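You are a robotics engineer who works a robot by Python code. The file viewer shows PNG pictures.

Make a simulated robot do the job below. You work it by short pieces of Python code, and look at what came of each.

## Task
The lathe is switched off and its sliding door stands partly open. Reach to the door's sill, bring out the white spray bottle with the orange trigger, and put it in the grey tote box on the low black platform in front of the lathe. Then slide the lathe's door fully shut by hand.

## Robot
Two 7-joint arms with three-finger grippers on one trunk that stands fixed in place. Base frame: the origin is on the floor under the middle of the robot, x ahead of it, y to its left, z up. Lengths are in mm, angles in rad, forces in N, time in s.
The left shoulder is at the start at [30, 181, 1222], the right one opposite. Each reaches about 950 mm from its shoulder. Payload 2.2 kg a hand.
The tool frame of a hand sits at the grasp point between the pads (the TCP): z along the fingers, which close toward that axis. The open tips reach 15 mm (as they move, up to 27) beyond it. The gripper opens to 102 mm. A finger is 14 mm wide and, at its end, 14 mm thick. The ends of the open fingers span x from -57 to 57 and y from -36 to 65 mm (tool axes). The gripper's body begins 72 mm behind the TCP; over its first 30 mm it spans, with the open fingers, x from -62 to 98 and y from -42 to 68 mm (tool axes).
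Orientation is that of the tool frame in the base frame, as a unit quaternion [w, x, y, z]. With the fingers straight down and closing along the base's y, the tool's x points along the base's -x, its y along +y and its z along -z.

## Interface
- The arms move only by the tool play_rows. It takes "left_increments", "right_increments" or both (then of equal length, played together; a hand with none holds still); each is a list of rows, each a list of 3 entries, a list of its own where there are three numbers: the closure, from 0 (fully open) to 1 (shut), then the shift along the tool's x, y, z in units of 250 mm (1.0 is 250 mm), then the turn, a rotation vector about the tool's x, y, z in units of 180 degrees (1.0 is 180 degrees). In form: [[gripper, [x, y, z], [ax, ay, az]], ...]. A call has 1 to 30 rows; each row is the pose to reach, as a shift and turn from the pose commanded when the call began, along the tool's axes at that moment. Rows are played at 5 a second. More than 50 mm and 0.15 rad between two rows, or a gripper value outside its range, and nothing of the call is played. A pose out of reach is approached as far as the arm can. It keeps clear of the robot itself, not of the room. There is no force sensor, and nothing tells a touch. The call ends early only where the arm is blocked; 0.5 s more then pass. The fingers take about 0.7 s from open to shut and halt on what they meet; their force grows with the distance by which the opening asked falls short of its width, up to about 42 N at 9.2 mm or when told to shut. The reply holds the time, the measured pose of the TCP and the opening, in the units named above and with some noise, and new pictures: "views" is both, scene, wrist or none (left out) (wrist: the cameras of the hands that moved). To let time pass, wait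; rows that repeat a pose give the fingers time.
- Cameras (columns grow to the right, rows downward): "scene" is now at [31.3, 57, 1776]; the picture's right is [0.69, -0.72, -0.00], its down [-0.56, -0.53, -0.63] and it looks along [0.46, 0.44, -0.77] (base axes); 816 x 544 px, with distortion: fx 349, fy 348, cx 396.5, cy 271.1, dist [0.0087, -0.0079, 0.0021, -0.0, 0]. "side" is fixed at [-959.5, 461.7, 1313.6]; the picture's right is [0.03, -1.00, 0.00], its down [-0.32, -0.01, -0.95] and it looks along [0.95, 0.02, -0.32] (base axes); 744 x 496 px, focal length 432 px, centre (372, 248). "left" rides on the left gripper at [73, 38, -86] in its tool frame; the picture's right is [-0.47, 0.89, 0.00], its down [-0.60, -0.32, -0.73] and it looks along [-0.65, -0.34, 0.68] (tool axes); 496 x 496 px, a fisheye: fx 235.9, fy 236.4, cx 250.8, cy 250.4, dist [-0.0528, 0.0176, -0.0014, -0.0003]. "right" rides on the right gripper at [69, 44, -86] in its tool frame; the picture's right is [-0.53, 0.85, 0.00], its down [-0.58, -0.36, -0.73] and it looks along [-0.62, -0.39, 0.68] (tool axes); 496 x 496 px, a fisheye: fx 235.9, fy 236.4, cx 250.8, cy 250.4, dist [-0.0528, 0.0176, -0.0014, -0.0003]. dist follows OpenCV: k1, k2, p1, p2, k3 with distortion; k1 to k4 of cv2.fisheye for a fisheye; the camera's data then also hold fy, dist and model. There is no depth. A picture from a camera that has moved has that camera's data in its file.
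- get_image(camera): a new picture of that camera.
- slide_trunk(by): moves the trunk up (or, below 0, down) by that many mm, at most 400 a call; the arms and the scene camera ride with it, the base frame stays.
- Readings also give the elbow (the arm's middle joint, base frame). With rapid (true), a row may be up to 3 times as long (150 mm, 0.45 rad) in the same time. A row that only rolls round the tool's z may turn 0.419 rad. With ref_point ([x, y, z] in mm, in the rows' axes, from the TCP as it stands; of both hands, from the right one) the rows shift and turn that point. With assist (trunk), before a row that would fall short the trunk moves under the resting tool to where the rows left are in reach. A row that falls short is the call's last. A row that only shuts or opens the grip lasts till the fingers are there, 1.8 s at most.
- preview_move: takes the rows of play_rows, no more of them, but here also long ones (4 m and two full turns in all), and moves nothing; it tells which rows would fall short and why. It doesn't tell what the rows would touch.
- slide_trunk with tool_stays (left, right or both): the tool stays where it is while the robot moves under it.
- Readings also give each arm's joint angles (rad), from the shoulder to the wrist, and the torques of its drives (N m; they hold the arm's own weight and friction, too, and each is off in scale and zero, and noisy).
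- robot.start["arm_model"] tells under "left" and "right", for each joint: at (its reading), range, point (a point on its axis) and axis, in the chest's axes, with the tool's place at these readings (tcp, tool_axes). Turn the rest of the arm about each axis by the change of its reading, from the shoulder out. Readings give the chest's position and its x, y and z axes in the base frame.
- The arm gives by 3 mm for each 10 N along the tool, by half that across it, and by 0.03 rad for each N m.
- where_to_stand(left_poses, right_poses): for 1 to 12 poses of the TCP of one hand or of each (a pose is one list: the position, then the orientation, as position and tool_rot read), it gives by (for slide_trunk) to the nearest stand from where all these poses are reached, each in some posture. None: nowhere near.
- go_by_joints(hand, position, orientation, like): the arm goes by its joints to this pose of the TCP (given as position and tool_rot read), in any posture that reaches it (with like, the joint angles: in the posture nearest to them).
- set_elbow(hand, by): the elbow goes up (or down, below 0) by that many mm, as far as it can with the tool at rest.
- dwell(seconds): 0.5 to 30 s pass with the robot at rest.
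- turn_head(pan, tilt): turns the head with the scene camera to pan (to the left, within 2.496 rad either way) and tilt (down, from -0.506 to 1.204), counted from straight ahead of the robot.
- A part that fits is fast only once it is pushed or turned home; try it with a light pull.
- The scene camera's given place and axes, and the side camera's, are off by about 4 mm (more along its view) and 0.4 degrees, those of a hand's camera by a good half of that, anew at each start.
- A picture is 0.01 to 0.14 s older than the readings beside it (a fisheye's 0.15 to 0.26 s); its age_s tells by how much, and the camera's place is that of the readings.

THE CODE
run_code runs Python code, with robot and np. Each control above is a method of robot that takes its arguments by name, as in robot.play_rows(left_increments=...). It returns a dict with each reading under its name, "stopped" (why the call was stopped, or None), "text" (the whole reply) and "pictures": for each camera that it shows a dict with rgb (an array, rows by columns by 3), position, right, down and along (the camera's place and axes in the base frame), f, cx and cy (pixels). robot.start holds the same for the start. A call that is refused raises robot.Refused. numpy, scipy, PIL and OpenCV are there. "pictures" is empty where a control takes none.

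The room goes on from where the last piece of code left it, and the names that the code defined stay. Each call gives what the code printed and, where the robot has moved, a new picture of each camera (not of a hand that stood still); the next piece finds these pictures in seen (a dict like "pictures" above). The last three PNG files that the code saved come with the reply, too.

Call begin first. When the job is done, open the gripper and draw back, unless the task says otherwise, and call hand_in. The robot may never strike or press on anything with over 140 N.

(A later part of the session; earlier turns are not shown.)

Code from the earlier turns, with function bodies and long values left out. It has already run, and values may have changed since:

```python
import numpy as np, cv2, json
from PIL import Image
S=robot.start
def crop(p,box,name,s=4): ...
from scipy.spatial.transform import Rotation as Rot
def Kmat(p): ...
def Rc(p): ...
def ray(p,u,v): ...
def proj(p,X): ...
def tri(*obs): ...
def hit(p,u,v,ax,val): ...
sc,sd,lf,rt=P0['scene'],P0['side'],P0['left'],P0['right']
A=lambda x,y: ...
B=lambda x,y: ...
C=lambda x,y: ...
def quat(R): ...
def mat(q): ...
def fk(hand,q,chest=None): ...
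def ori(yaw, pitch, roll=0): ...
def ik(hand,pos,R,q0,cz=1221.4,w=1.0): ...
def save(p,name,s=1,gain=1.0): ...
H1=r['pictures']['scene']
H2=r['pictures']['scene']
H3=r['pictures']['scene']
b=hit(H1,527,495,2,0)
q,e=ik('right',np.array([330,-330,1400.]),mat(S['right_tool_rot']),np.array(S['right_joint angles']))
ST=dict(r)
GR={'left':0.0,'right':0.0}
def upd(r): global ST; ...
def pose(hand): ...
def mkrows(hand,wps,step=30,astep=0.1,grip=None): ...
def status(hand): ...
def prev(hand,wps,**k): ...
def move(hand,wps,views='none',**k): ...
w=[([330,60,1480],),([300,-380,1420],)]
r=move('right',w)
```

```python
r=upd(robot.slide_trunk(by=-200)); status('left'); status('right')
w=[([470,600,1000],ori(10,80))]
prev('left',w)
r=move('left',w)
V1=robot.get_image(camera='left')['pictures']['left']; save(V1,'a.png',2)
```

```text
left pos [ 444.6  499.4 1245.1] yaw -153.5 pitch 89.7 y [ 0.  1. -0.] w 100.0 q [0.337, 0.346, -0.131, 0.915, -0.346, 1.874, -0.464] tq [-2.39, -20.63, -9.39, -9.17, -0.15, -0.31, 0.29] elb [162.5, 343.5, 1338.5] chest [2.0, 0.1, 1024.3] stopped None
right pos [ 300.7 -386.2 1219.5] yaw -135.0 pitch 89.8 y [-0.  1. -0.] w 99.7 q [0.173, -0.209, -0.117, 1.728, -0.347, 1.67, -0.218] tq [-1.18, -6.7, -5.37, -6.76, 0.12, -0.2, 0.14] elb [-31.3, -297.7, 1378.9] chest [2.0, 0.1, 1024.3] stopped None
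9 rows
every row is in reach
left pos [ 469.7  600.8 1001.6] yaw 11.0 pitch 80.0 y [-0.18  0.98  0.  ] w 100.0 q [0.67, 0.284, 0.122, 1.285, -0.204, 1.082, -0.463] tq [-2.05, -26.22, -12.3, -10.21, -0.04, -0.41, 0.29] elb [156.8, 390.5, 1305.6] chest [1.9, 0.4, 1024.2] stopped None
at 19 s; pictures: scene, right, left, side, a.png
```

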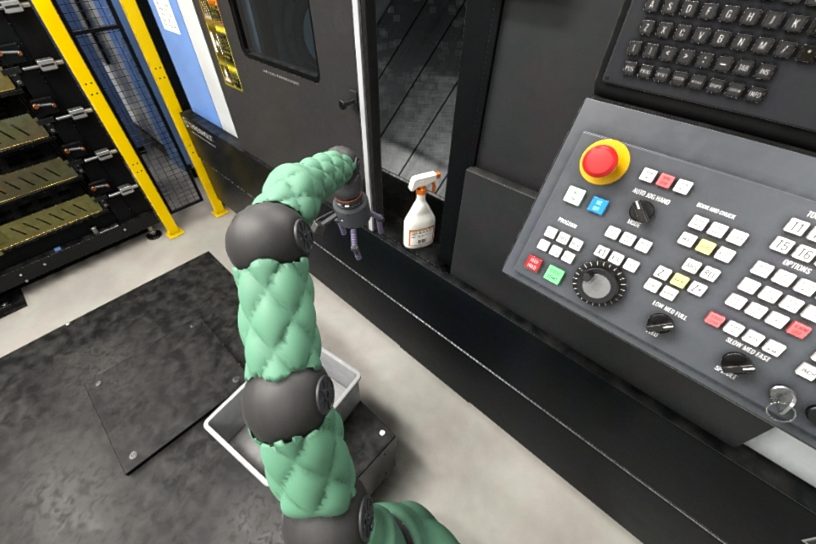

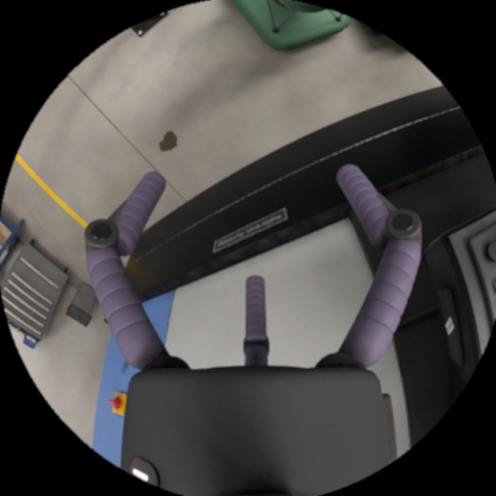

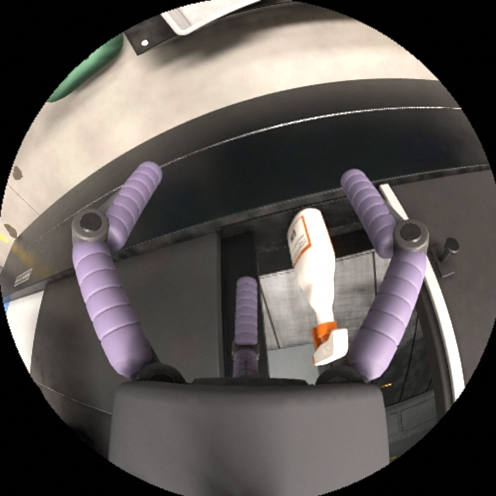

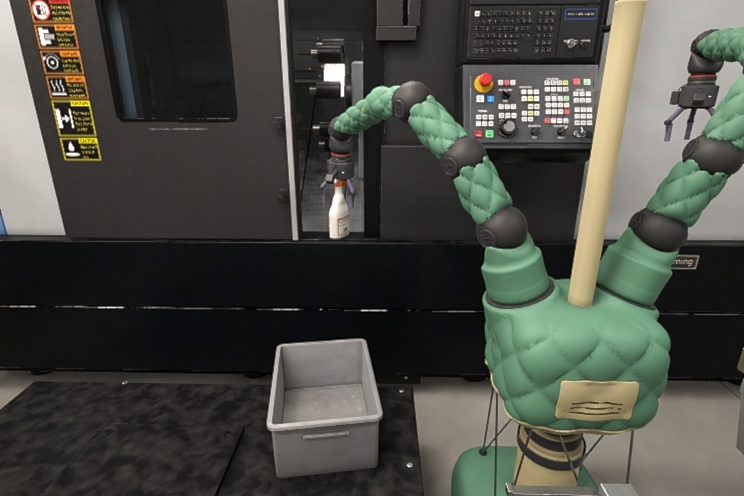

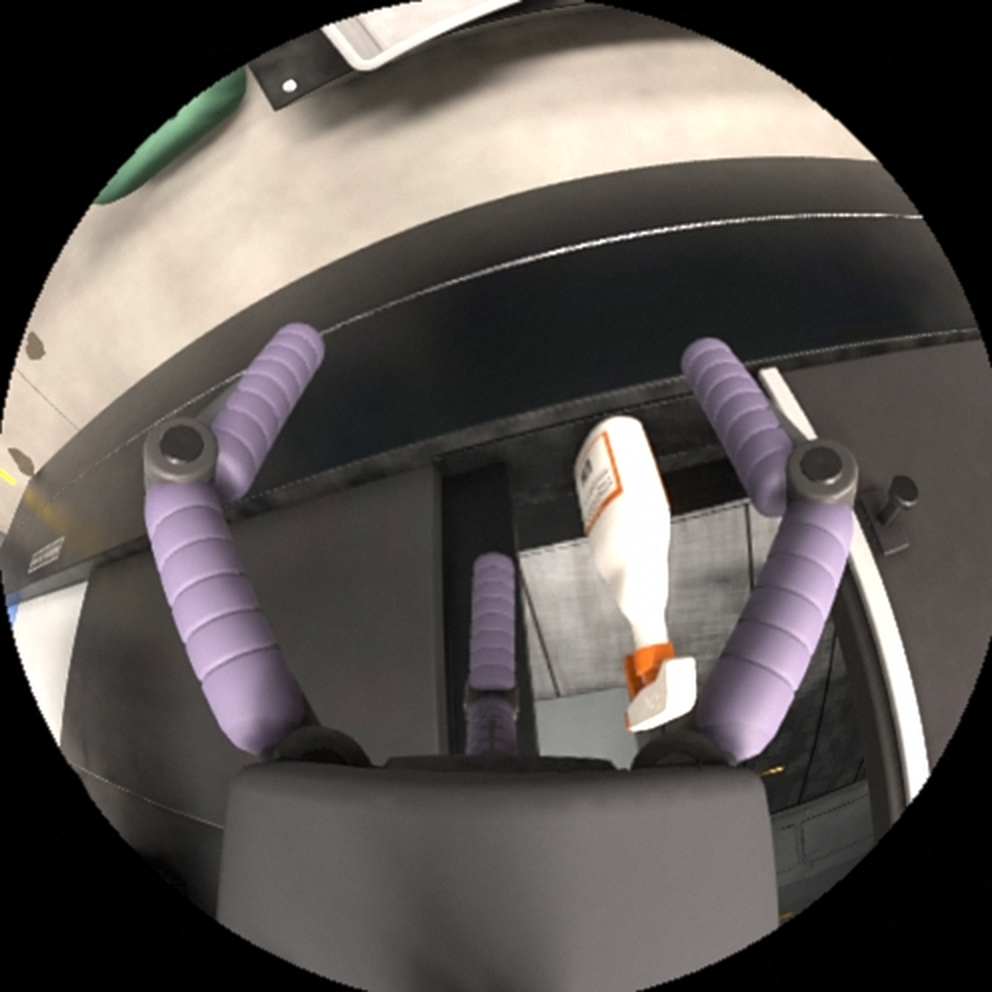

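```python
def virt(p,target,width,n=900,name=None,gain=1.0):
    o=np.array(p['position'],float); a=np.array(target,float)-o; D=np.linalg.norm(a); a/=D
    rr=np.cross(a,[0,0,1.]); rr/=np.linalg.norm(rr); dd=np.cross(a,rr); f=n*D/width
    u,v=np.meshgrid(np.arange(n),np.arange(n))
    X=o+(a[None]+((u.ravel()-n/2)/f)[:,None]*rr+((v.ravel()-n/2)/f)[:,None]*dd)*D
    if p.get('model')=='radial':
        c=(X-o)@Rc(p); x=c[:,0]/c[:,2]; y=c[:,1]/c[:,2]; k=p['dist']; r2=x*x+y*y; s=1+k[0]*r2+k[1]*r2*r2+k[4]*r2**3
        uv=np.stack([p['cx']+p['f']*(x*s+2*k[2]*x*y+k[3]*(r2+2*x*x)),p['cy']+p['fy']*(y*s+k[2]*(r2+2*y*y)+2*k[3]*x*y)],1)
    else: uv=proj(p,X)
    uv=uv.astype(np.float32).reshape(n,n,2)
    im=cv2.remap(np.asarray(p['rgb']).astype(np.uint8),uv[...,0],uv[...,1],cv2.INTER_CUBIC)
    q=dict(rgb=im,position=o,right=rr,down=dd,along=a,f=f,cx=n/2,cy=n/2)
    if name: save(q,name,1,gain)
    return q
def shot(cam='left'):
    return robot.get_image(camera=cam)['pictures'][cam]
SC1=seen['scene']
r=move('left',[([570,690,970],ori(8,70))]); robot.dwell(seconds=0.5); V2=shot()
r=move('left',[([540,470,970],ori(62,70))]); robot.dwell(seconds=0.5); V3=shot()
BT=[742,632,920]
W1=virt(V1,BT,360,name='a.png');W2=virt(V2,BT,360,name='b.png');W3=virt(V3,BT,360,name='c.png')
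print(V1['position'],V2['position'],V3['position'])
```

```text
left pos [571.1 689.3 971.7] yaw 6.8 pitch 69.9 y [-0.13  0.99 -0.01] w 100.0 q [0.73, 0.73, -0.016, 0.766, -0.044, 1.143, -0.651] tq [-3.0, -33.67, -13.13, -10.84, 0.2, -0.93, 0.2] elb [231.9, 442.9, 1203.3] chest [2.1, 1.5, 1024.5] stopped None
left pos [539.2 469.  966.4] yaw 62.2 pitch 69.5 y [-0.88  0.47  0.  ] w 100.0 q [0.309, 0.173, 0.367, 1.436, -0.745, 0.901, 1.141] tq [-2.42, -22.43, -12.04, -9.88, -0.32, -0.32, 0.26] elb [182.7, 338.4, 1312.5] chest [2.7, 0.1, 1023.3] stopped None
[ 378.   623.4 1073.2] [ 467.3  714.5 1026.7] [ 460.6  403.4 1021. ]
at 24 s; pictures: scene, left, side, a.png, b.png, c.png
```

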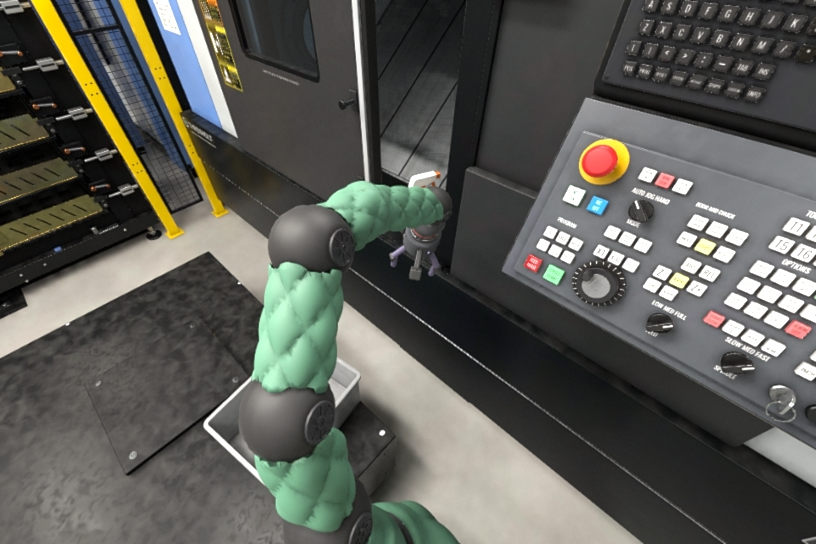

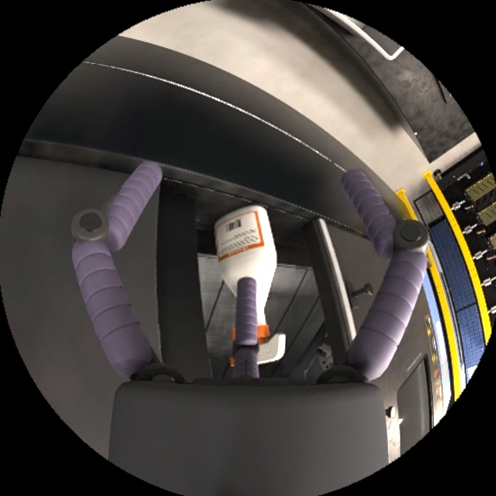

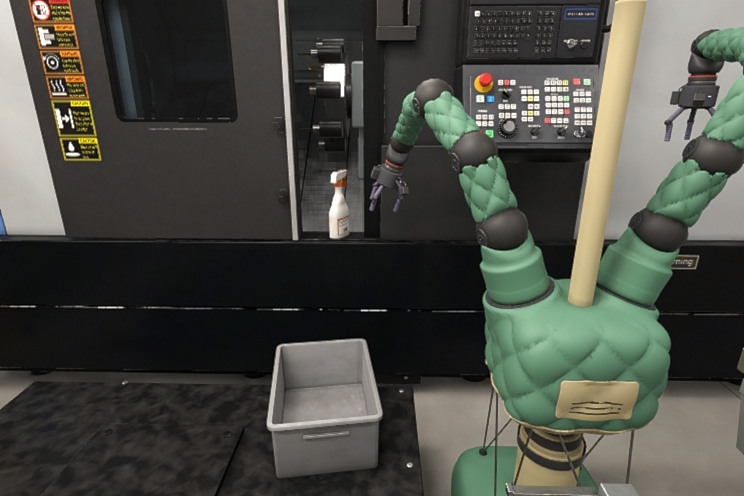

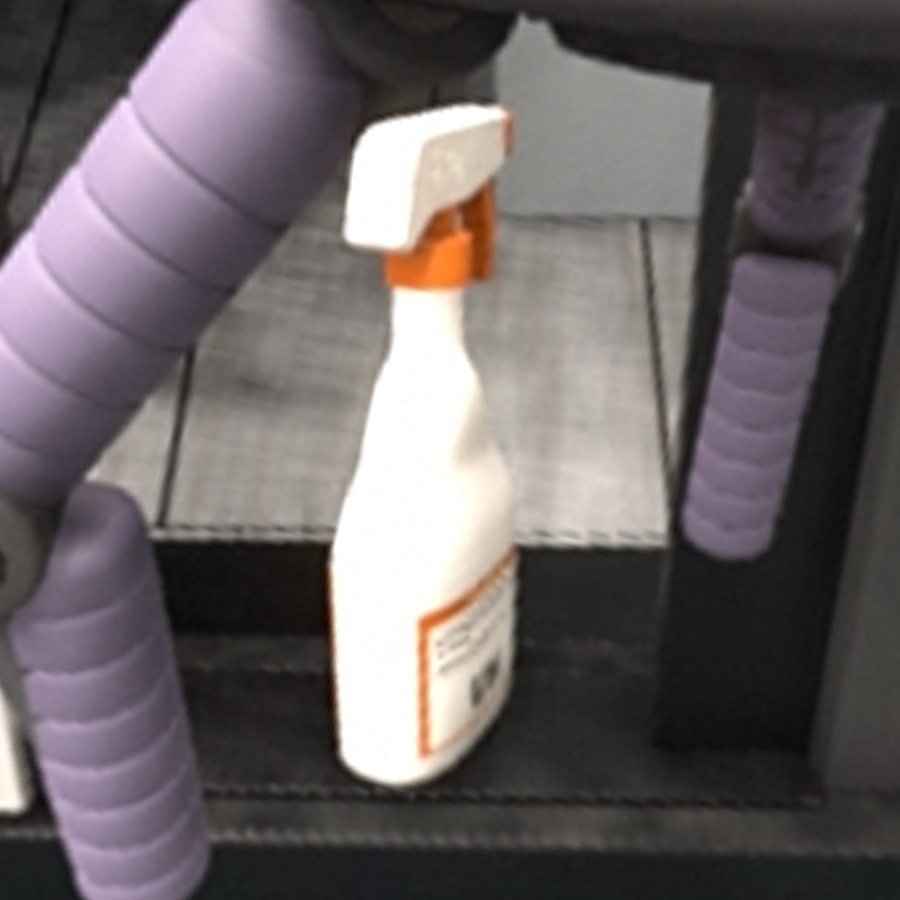

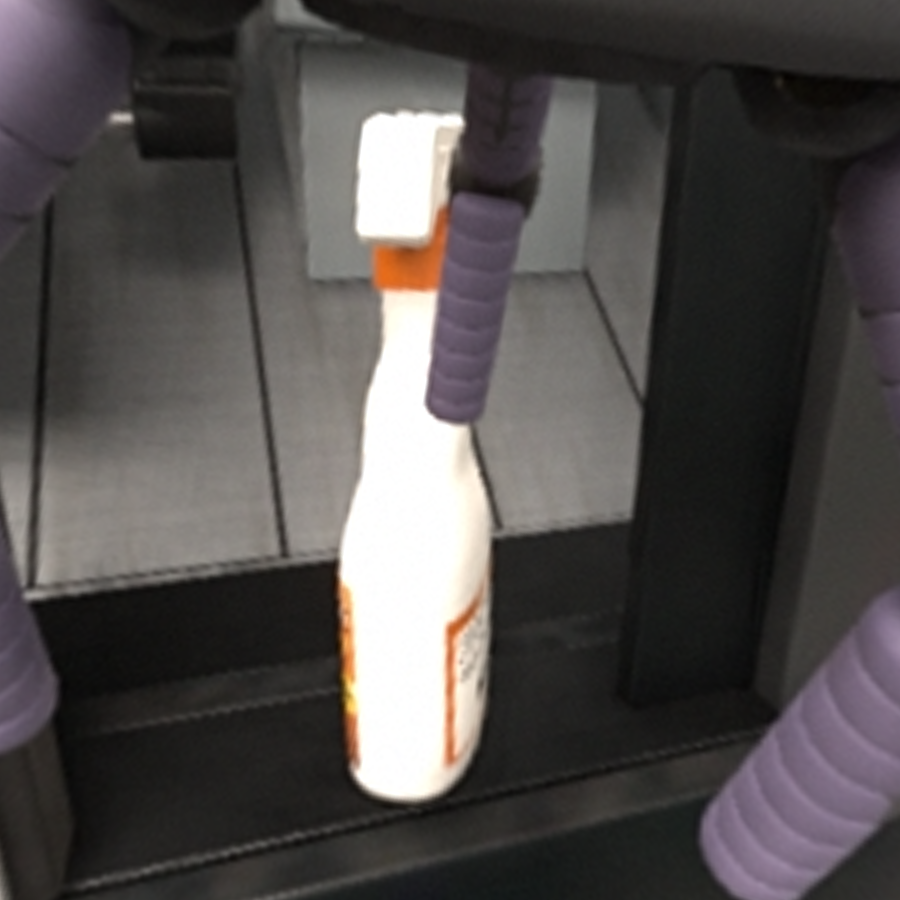

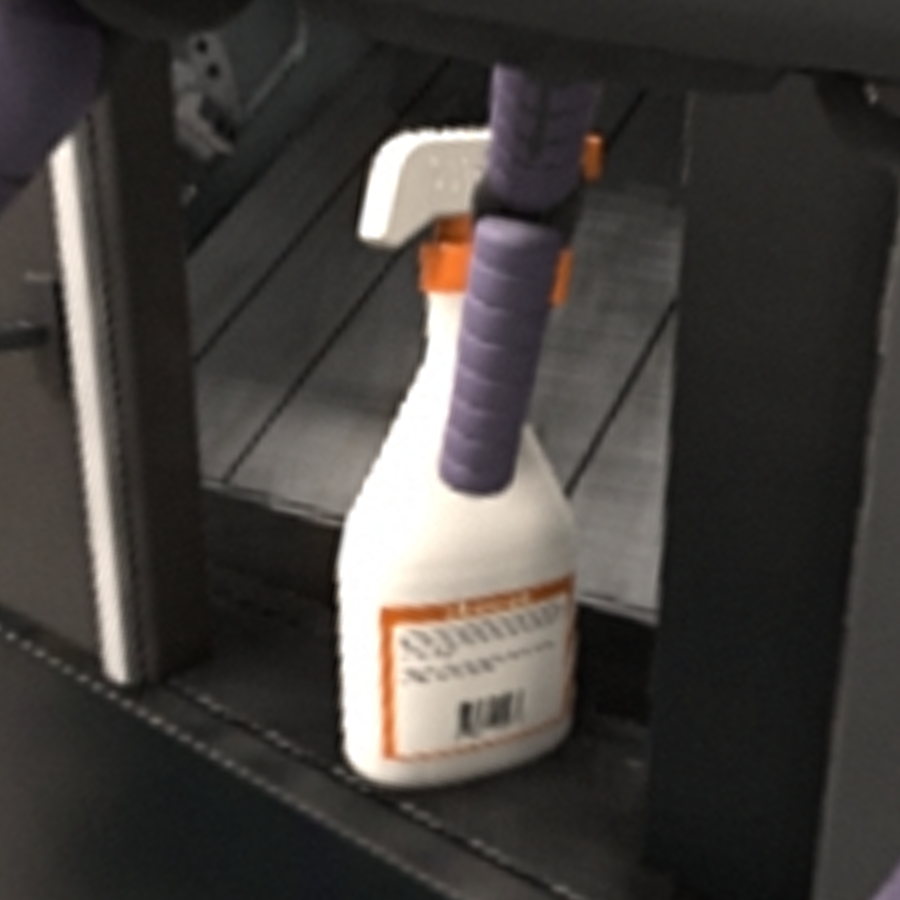

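```python
r=move('left',[([555,465,965],ori(48,72))]); robot.dwell(seconds=0.5); V4=shot()
W4=virt(V4,BT,360,name='a.png')
W5=virt(SC1,BT,360,name='b.png')
print('label TL',tri((W1,421,622),(W2,448,625),(W3,383,608)))
print('label BL',tri((W1,421,755),(W2,447,765),(W3,385,758)))
print('label TR',tri((W1,514,550),(W3,573,578)))
print('head back bottom',tri((W1,378,246),(W2,393,243),(W3,372,243)))
print('nozzle',tri((W1,510,130),(W3,600,157)))
print('trigger tip',tri((W1,483,278),(W3,560,302)))
print('strip bottom',tri((W1,12,812),(W3,118,684)))
print('jamb bottom left',tri((W1,660,745),(W2,635,705),(W3,640,870)))
print('jamb bottom right',tri((W1,810,748),(W2,752,686)))
```

```text
left pos [555.4 465.9 966.1] yaw 48.5 pitch 72.2 y [-0.75  0.67  0.  ] w 100.0 q [0.328, 0.216, 0.325, 1.408, -0.625, 0.873, 0.81] tq [-2.79, -23.53, -11.54, -10.11, -0.4, -0.76, 0.24] elb [189.0, 342.1, 1309.5] chest [2.7, -0.0, 1023.3] stopped None
label TL (array([711.8, 642.3, 859.1]), [0.6, 0.4, 0.2])
label BL (array([712.1, 642.9, 791.1]), [1.4, 0.7, 0.8])
label TR (array([789.6, 602.8, 853.1]), [3.6, 3.6])
head back bottom (array([ 726.2,  657. , 1002.5]), [1.9, 0.3, 1.7])
nozzle (array([ 811. ,  608.8, 1034.8]), [1.7, 1.7])
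trigger tip (array([800.3, 619.2, 975.4]), [0.8, 0.8])
strip bottom (array([692.4, 812.7, 774.4]), [1.5, 1.5])
jamb bottom left (array([739.6, 536.6, 775. ]), [1.9, 0.4, 2.3])
jamb bottom right (array([737.3, 470.7, 776.5]), [1.9, 1.9])
at 26 s; pictures: scene, left, side, a.png, b.png
```

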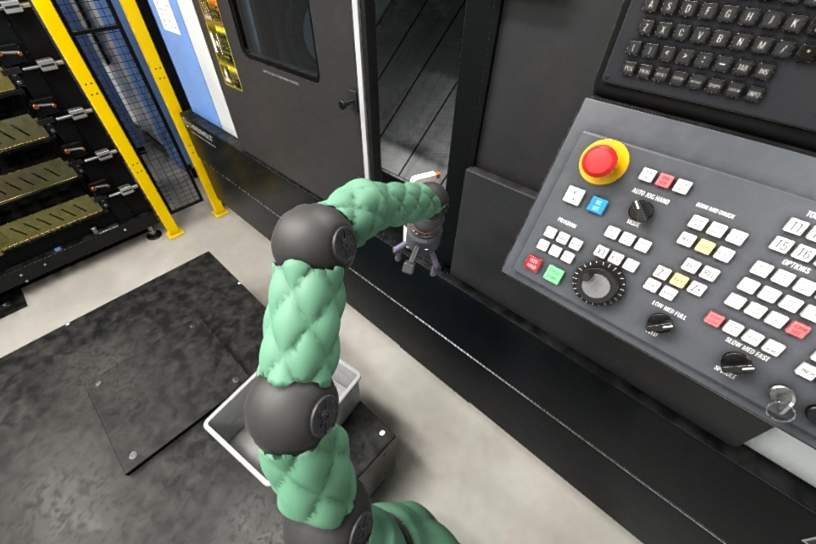

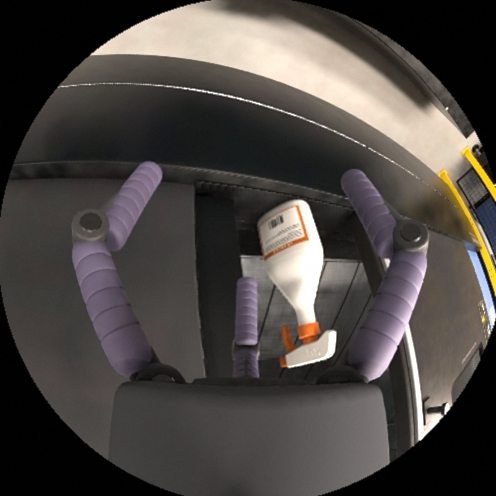

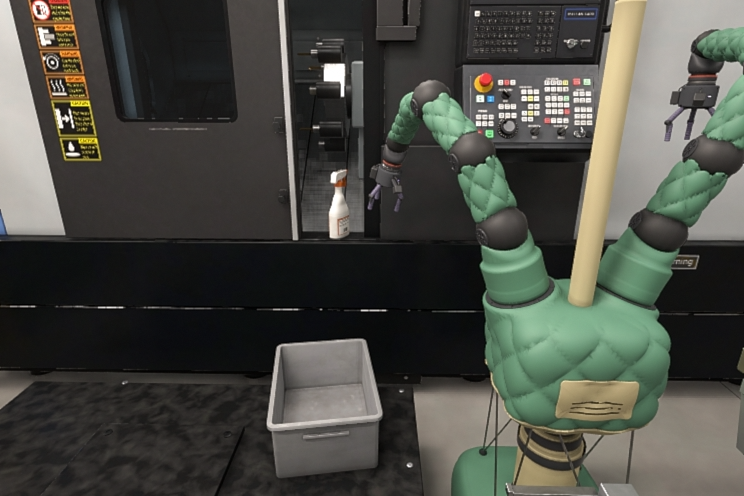

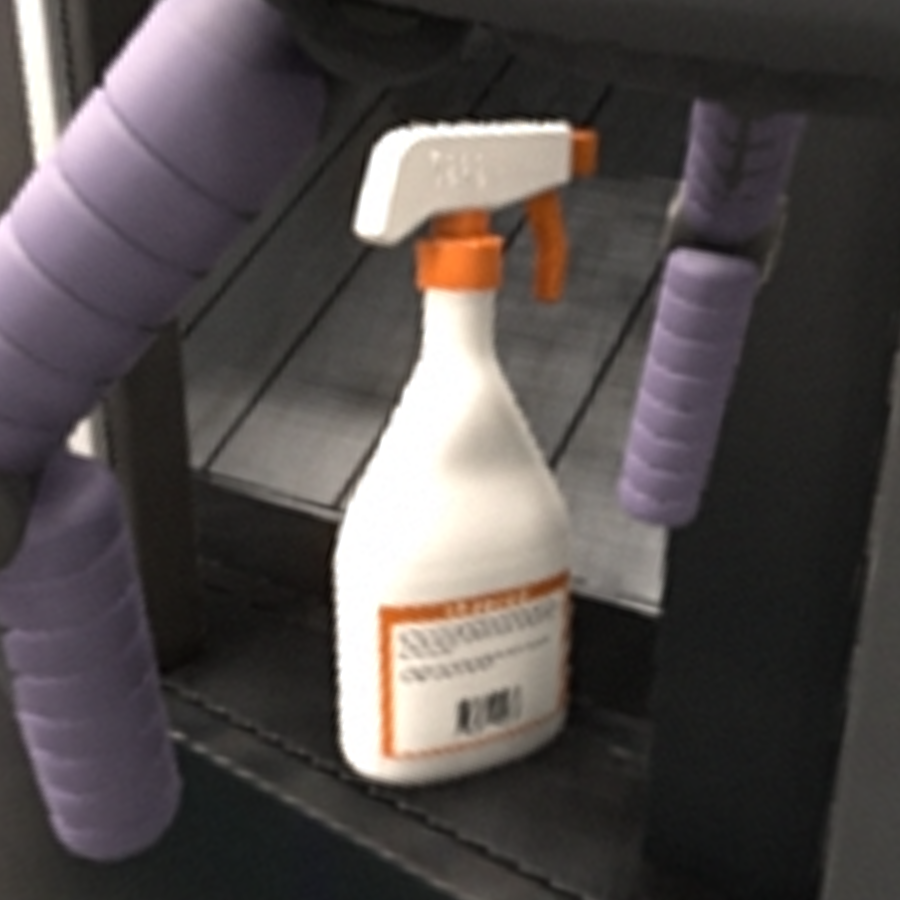

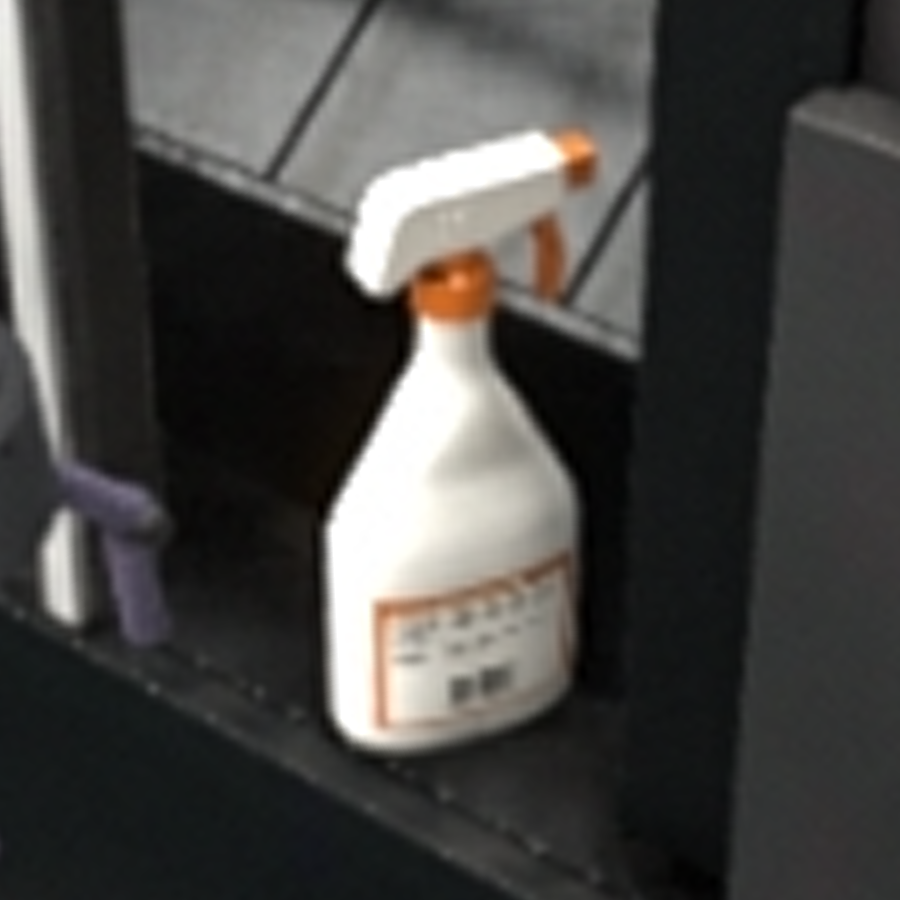

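```python
N=tri((W1,427,289),(W2,413,291),(W4,459,290));print('collar bottom',N)
print('nozzle',tri((W1,508,130),(W4,597,152)),'trig',tri((W1,483,278),(W4,550,298)),'back',tri((W1,378,246),(W2,393,243),(W4,364,240)))
N=N[0]
def onplane(W,u,v,P,n):
    o,d=ray(W,u,v); return o+d*((P-o)@n)/(d@n)
by=np.radians(-28); e1=np.array([np.cos(by),np.sin(by),0]); e2=np.array([-np.sin(by),np.cos(by),0])
def loc(X): return np.array([(X-N)@e1,(X-N)@e2,X[2]])
print('wide profile')
for u,v in [(355,232),(385,243),(400,128),(570,123),(597,152),(550,298),(535,295),(417,243),(502,240),(418,287),(500,287),(424,310),(494,310),(420,350),(497,352),(395,410),(527,420),(360,480),(558,490),(335,550),(570,530),(340,750),(567,720)]:
    print((u,v),loc(onplane(W4,u,v,N,e2)))
print('narrow profile')
for u,v in [(375,290),(384,310),(382,350),(365,400),(361,470),(470,440),(340,560),(491,540),(350,760),(485,720)]:
    print((u,v),loc(onplane(W2,u,v,N,e1)))
for u,v in [(386,275),(470,270),(392,310),(463,310),(389,350),(467,350),(373,400),(485,410)]:
    print((u,v),loc(onplane(W1,u,v,N,np.array([1.,0,0])))) 
```

```text
collar bottom (array([760.6, 641.5, 980.9]), [0.0, 0.2, 0.2])
nozzle (array([ 812.2,  609.5, 1035.3]), [1.0, 1.0]) trig (array([794.8, 619.3, 976.8]), [0.7, 0.7]) back (array([ 722.9,  657.2, 1003.2]), [1.9, 0.6, 1.3])
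wide profile
(355, 232) [ -43.36   -0.   1004.82]
(385, 243) [ -31.41   -0.   1000.43]
(400, 128) [ -24.53   -0.   1042.08]
(570, 123) [  49.42   -0.   1045.44]
(597, 152) [  62.98    0.   1034.44]
(550, 298) [ 42.62   0.   975.53]
(535, 295) [ 35.27  -0.   977.18]
(417, 243) [ -18.14    0.   1000.05]
(502, 240) [  19.2     0.   1000.14]
(418, 287) [-17.9  -0.  983.1]
(500, 287) [ 18.62   0.   981.32]
(424, 310) [-15.41   0.   973.92]
(494, 310) [ 15.99   0.   972.05]
(420, 350) [-17.31   0.   957.98]
(497, 352) [ 17.68   0.   954.4 ]
(395, 410) [-28.54   0.   934.32]
(527, 420) [ 32.93   0.   923.27]
(360, 480) [-44.32   0.   906.7 ]
(558, 490) [ 50.01  -0.   888.52]
(335, 550) [-56.01   0.   878.09]
(570, 530) [ 57.3    0.   867.83]
(340, 750) [-57.3   -0.   783.43]
(567, 720) [ 60.07   0.   766.15]
narrow profile
(375, 290) [  0.    15.44 980.62]
(384, 310) [  0.    12.   972.86]
(382, 350) [ -0.    13.35 956.63]
(365, 400) [  0.    21.39 935.06]
(361, 470) [  0.    24.46 903.39]
(470, 440) [  0.   -23.15 920.48]
(340, 560) [  0.    36.34 858.31]
(491, 540) [ -0.   -32.75 875.39]
(350, 760) [ -0.    37.03 743.78]
(485, 720) [  0.   -31.68 779.94]
(386, 275) [ -7.52  14.15 986.32]
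(470, 270) [  7.92 -14.89 988.47]
(392, 310) [ -6.57  12.35 972.29]
(463, 310) [  6.68 -12.55 972.47]
(389, 350) [ -7.32  13.76 955.74]
(467, 350) [  7.47 -14.05 955.97]
(373, 400) [-10.66  20.05 934.23]
(485, 410) [ 11.04 -20.77 930.24]
at 26 s; pictures: none, as the robot has not moved
```

```python
r=move('left',[([440,560,1000],ori(30,65))])
qc=np.array(ST['left_joint angles']); cz=ST['chest position'][2]
Rg=ori(-3,14)
for nm,pos,R,g in [('pre0',[500,620,1010],Rg,[0.9,0.2,0.5,1.2,-2.0,-1.0,1.3]),('pre',[650,637,995],Rg,[0.7,0.6,0.5,0.6,-2.0,-0.7,1.5]),('grasp',[752,631,971],Rg,[0.7,0.8,0.3,0.4,-2.0,-0.7,1.5]),('tote',[196,645,560],ori(25,14),[1.65,0.8,0.8,1.2,-1.2,-1.3,0.1])]:
    q,e=ik('left',np.array(pos,float),R,np.array(g),cz); print(nm,q,round(e,2),fk('left',q,[3,0,cz])[2][3])
    if nm=='pre0': qpre=q
for s in np.linspace(0,1,9):
    p,R,pts=fk('left',qc+(qpre-qc)*s,[3,0,cz]); print(p,R[:,2])
print(robot.where_to_stand(left_poses=[[752,631,971]+quat(Rg),[196,645,560]+quat(ori(25,14))])['text'])
```

```text
left pos [ 441.3  560.7 1001.1] yaw 29.8 pitch 64.8 y [-0.5   0.87 -0.  ] w 100.0 q [0.651, -0.061, 0.288, 1.667, -0.321, 0.613, 0.005] tq [-1.16, -19.39, -11.03, -10.35, -0.02, -1.21, 0.21] elb [84.8, 345.5, 1351.2] chest [2.4, 0.2, 1023.3] stopped None
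pre0 [ 1.03  0.01  0.7   1.31 -1.57 -0.94  0.84] 0.01 [ 107.27  404.85 1267.66]
pre [ 0.83  0.31  0.8   0.69 -1.69 -0.76  1.13] 0.01 [ 193.69  423.73 1176.98]
grasp [ 0.72  0.73  0.52  0.43 -1.82 -0.68  1.34] 0.01 [ 267.23  427.86 1105.85]
tote [ 1.64  0.93  0.77  1.08 -1.21 -1.34  0.03] 0.0 [  5.18 506.1  960.05]
[ 438.11  557.62 1005.07] [ 0.37  0.21 -0.9 ]
[ 452.61  608.87 1008.33] [ 0.45  0.36 -0.82]
[ 467.61  648.25 1016.43] [ 0.54  0.46 -0.7 ]
[ 482.73  674.11 1025.85] [ 0.64  0.5  -0.58]
[ 496.74  686.   1033.33] [ 0.74  0.49 -0.47]
[ 507.73  684.5  1036.34] [ 0.83  0.41 -0.38]
[ 513.37  671.18 1033.4 ] [ 0.91  0.29 -0.31]
[ 511.26  648.3  1024.29] [ 0.96  0.13 -0.26]
[ 499.4  618.6 1010. ] [ 0.97 -0.05 -0.24]
by: 0.0
at 28 s; pictures: scene, left, side
```

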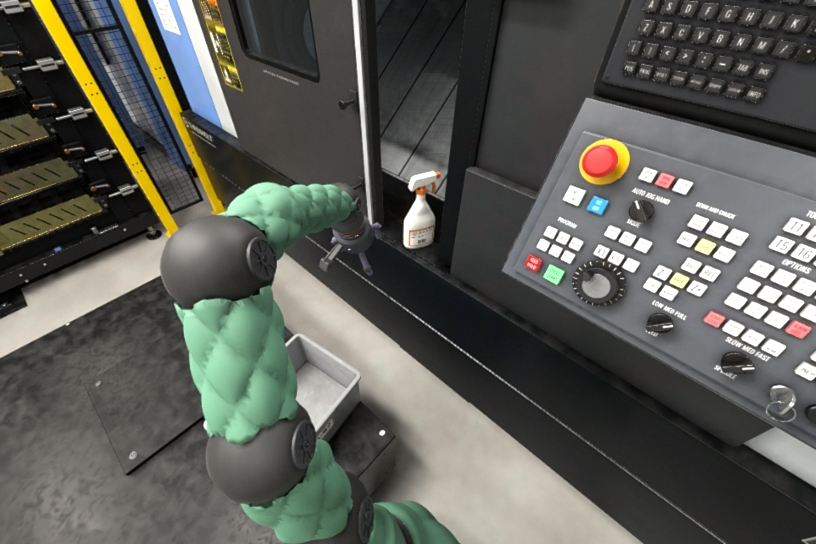

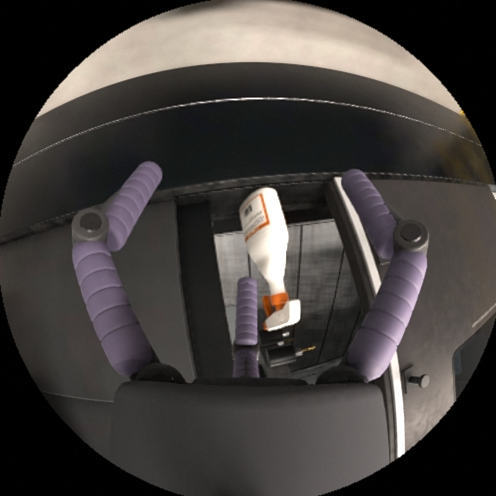

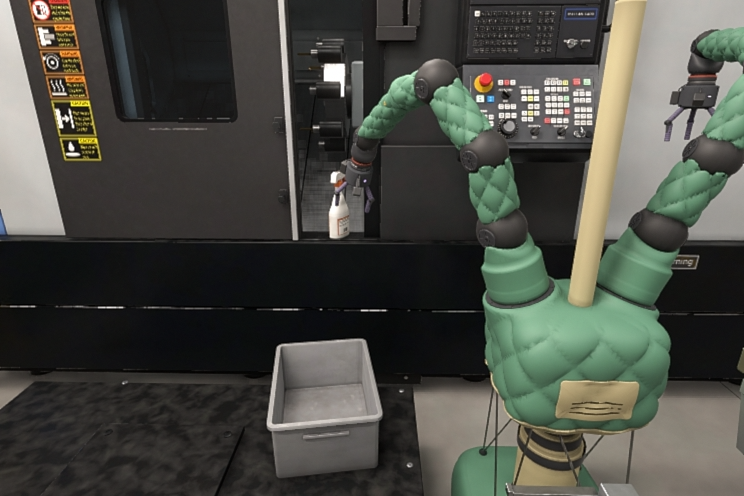

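```python
w=[([230,600,860],ori(30,110)),([110,600,800],ori(30,118))]
prev('left',w)
r=move('left',w); robot.dwell(seconds=0.5); T1=shot(); save(T1,'a.png',2)
r=move('left',[([250,530,790],ori(70,118))]); robot.dwell(seconds=0.5); T2=shot(); save(T2,'b.png',2)
print(T1['position'],T2['position'])
```

```text
14 rows
every row is in reach
left pos [109.2 599.7 798.4] yaw -149.6 pitch 61.9 y [-0.5   0.86 -0.  ] w 100.0 q [1.21, 0.241, 0.356, 1.611, -0.485, 1.063, -0.342] tq [-0.41, -25.35, -10.65, -6.12, -0.29, 1.02, 0.32] elb [97.6, 448.7, 1262.8] chest [0.9, 0.8, 1024.9] stopped None
left pos [249.2 525.5 792.2] yaw -110.7 pitch 61.6 y [-0.94  0.35  0.  ] w 100.0 q [1.033, 0.297, 0.368, 1.552, -0.093, 1.11, 0.262] tq [-0.71, -24.35, -10.92, -6.78, 0.09, 0.9, 0.25] elb [132.6, 446.6, 1249.8] chest [1.2, 0.7, 1024.9] stopped None
[ 67.5 620.7 906.5] [203.7 518.6 900.1]
at 35 s; pictures: scene, left, side, a.png, b.png
```

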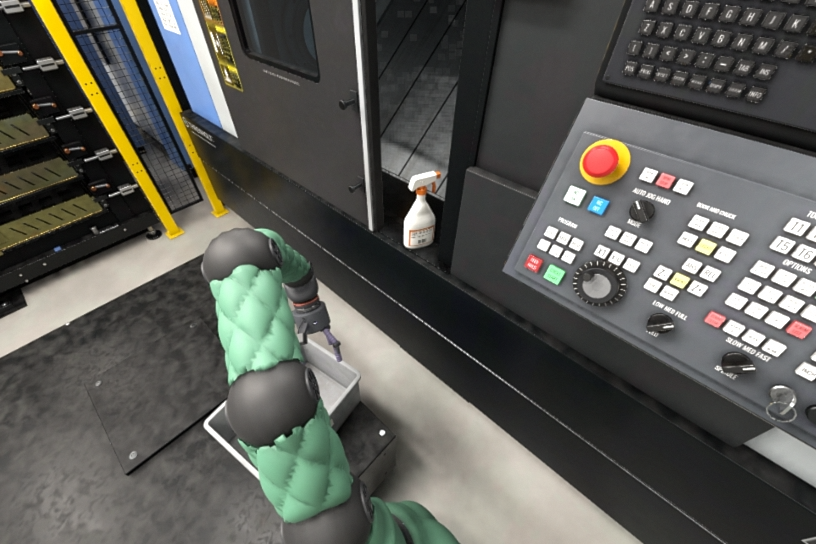

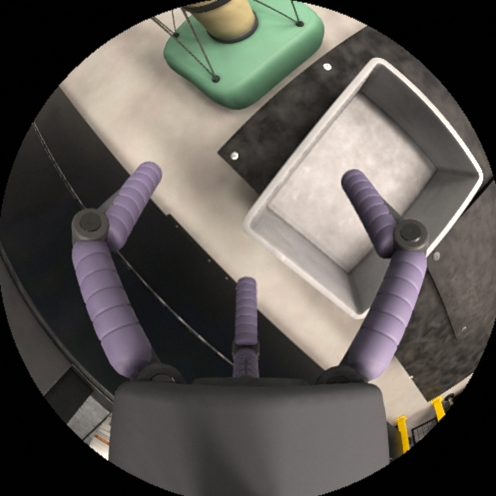

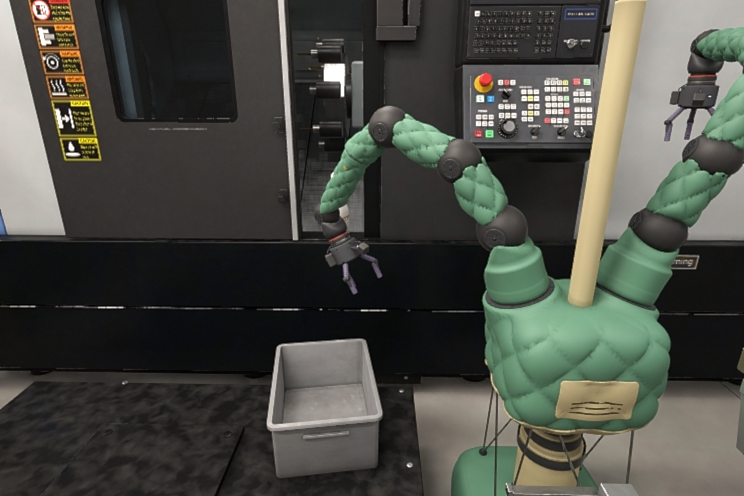

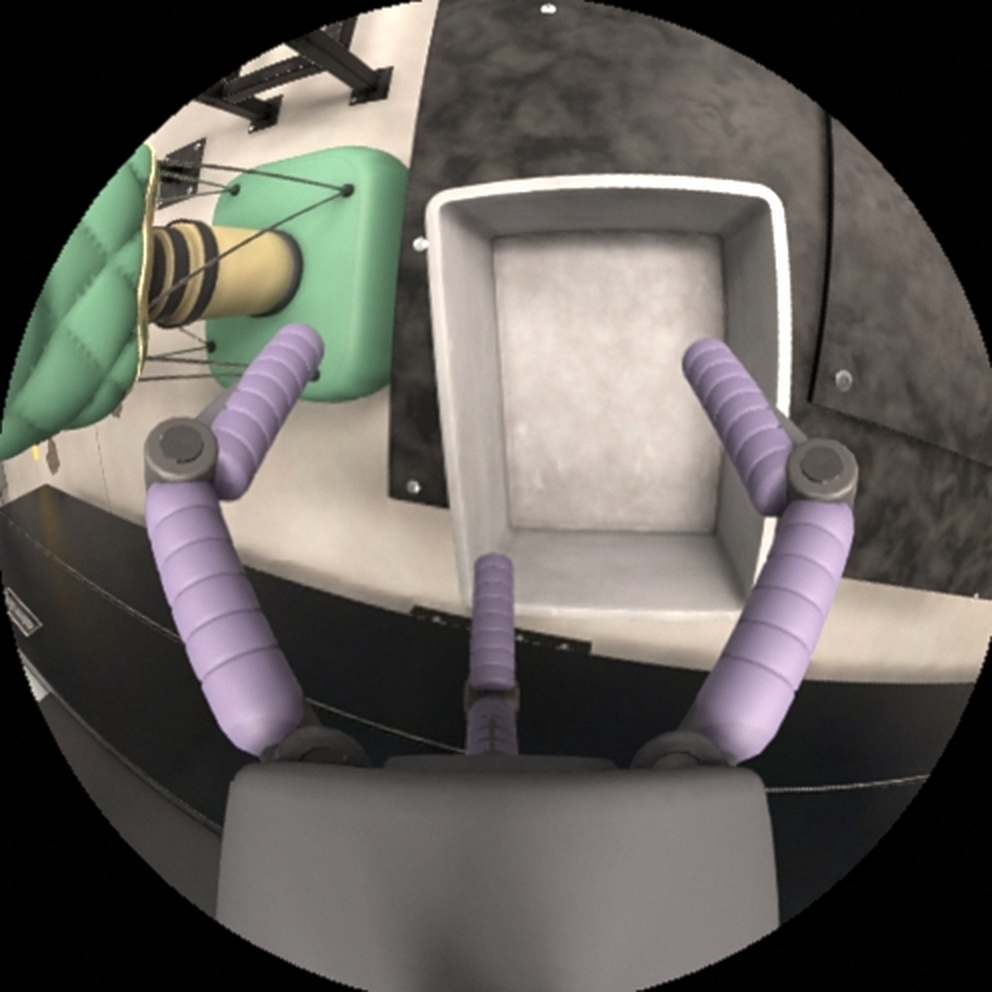

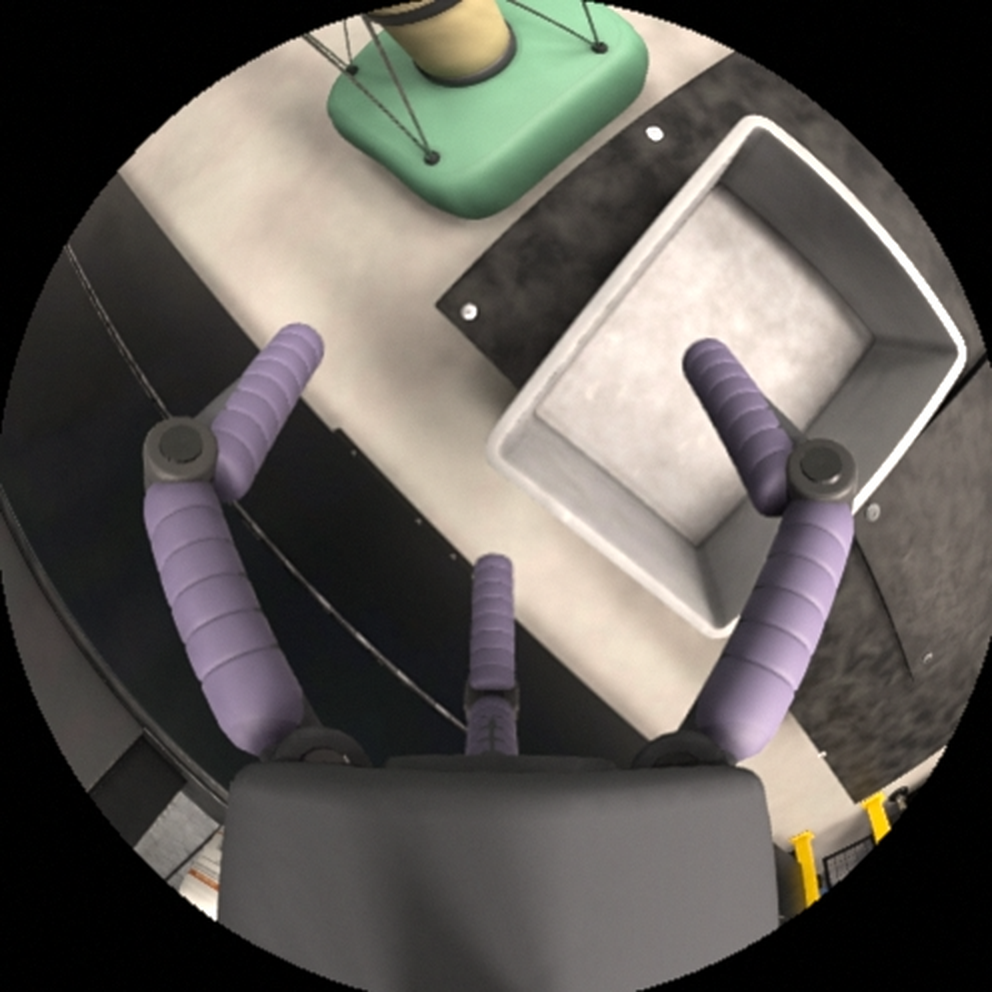

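```python
A=lambda x,y:(T1,x/2-.25,y/2-.25)
B=lambda x,y:(T2,x/2-.25,y/2-.25)
SD=lambda x,y:(sd,250+x/5-.5,320+y/5-.5)
print('floor NR',tri(A(493,236),B(719,184)))
print('floor NL',tri(A(722,234),B(874,338)))
print('floor FL',tri(A(715,533),B(696,547)),tri(A(715,533),B(696,547),SD(178,345)))
print('floor FR',tri(A(511,528),B(536,414)),tri(A(511,528),B(536,414),SD(555,320)))
print('rim NR',tri(A(434,203),B(757,119)))
print('rim NL',tri(A(773,193),B(963,349)))
print('rim FL',tri(B(721,633),SD(143,127)))
print('rim FR',tri(B(493,456),SD(572,100)))
print('bolt',tri(A(414,487),B(469,312)),tri(A(420,244),B(655,133)),tri(A(414,487),B(469,312),SD(757,354),(V1,144.75,42.75)))
r=move('left',[([330,560,930],ori(45,90)),([440,560,1000],ori(30,60))])
r=upd(robot.go_by_joints(hand='left',position=[500,620,1010],orientation=quat(Rg),like=qpre.tolist())); status('left')
```

```text
floor NR (array([-29.5, 474.3, 347. ]), [0.6, 0.6])
floor NL (array([-75.1, 744.6, 342.4]), [1.4, 1.4])
floor FL (array([297.7, 800. , 349.7]), [2.0, 2.0]) (array([292.4, 792.4, 370.8]), [3.1, 4.6, 2.8])
floor FR (array([335. , 534.5, 363.5]), [0.4, 0.4]) (array([333.4, 534.8, 368.4]), [0.8, 0.8, 0.3])
rim NR (array([-28.1, 467.9, 533.3]), [1.4, 1.4])
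rim NL (array([-80.5, 746.8, 524.9]), [2.1, 2.1])
rim FL (array([298.4, 803.8, 537.8]), [5.7, 5.7])
rim FR (array([341.9, 526.2, 541. ]), [4.0, 4.0])
bolt (array([311.4, 387.9, 339.3]), [1.3, 1.3]) (array([-18.5, 380.1, 349.5]), [1.5, 1.5]) (array([307.9, 394.2, 358.2]), [4.0, 3.0, 3.4, 3.5])
left pos [440.2 562.3 998.9] yaw 30.7 pitch 59.5 y [-0.5   0.86  0.01] w 100.0 q [0.663, -0.12, 0.347, 1.703, -0.347, 0.487, 0.028] tq [-1.26, -18.63, -10.77, -9.94, -0.16, -1.37, 0.27] elb [76.0, 338.1, 1350.0] chest [1.5, 0.2, 1023.6] stopped None
left pos [ 499.9  618.9 1010. ] yaw -3.1 pitch 13.7 y [ 0.05  1.   -0.  ] w 100.0 q [1.028, -0.003, 0.696, 1.321, -1.559, -0.949, 0.834] tq [-0.73, -24.06, -12.79, -10.17, 0.54, -1.82, 0.27] elb [107.2, 406.8, 1270.9] chest [0.7, 0.4, 1024.2] stopped None
at 41 s; pictures: scene, left, side
```

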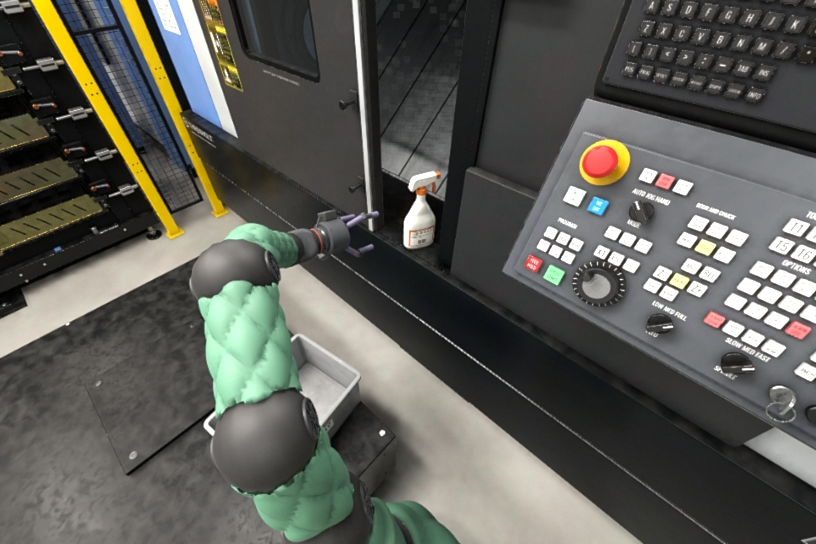

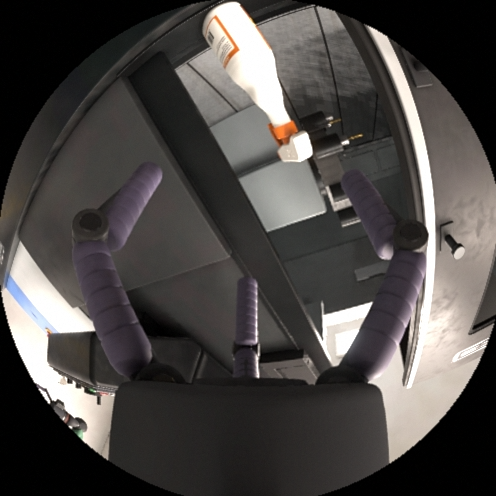

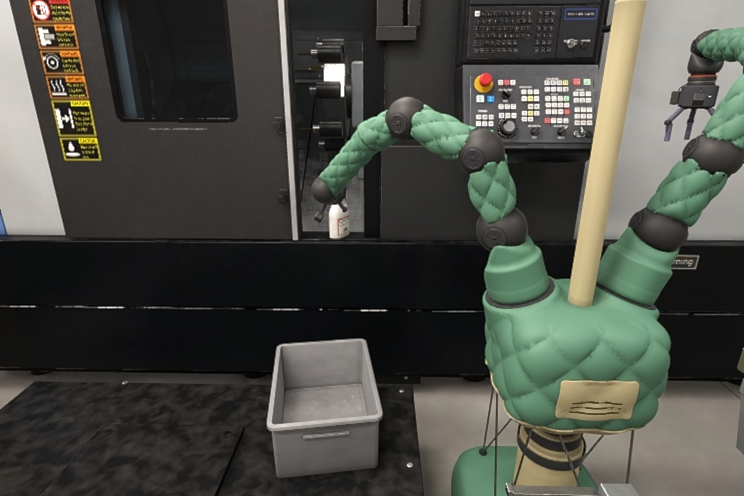

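```python
V5=shot()
G=np.array([760.6,641.5,971.])-Rg[:,1]*10-Rg[:,2]*7
print(G)
w=[(G-Rg[:,2]*90+Rg[:,1]*(-3),Rg)]
prev('left',w+[(G,Rg)],step=20)
r=move('left',w,step=20); robot.dwell(seconds=0.6); V6=shot()
W6=virt(V6,[760,641,970],220,name='a.png')
W5=virt(V5,[760,641,970],220,name='b.png')
print(proj(W6,[N,[812.2,609.5,1035.3],[794.8,619.3,976.8],[722.9,657.2,1003.2]]),proj(W5,[N]))
```

```text
[753.29 631.87 972.69]
14 rows
every row is in reach
left pos [666.5 634.2 993.8] yaw -2.8 pitch 14.4 y [0.05 1.   0.  ] w 100.0 q [0.799, 0.442, 0.482, 0.956, -1.604, -0.728, 1.021] tq [-3.04, -30.27, -13.7, -11.23, 0.62, -1.24, 0.17] elb [205.9, 436.0, 1203.3] chest [1.2, 0.6, 1024.2] stopped None
[[447.55 406.59]
 [514.71 276.55]
 [500.43 445.49]
 [405.81 259.49]] [[447.8 405.6]]
at 44 s; pictures: scene, left, side, a.png, b.png
```

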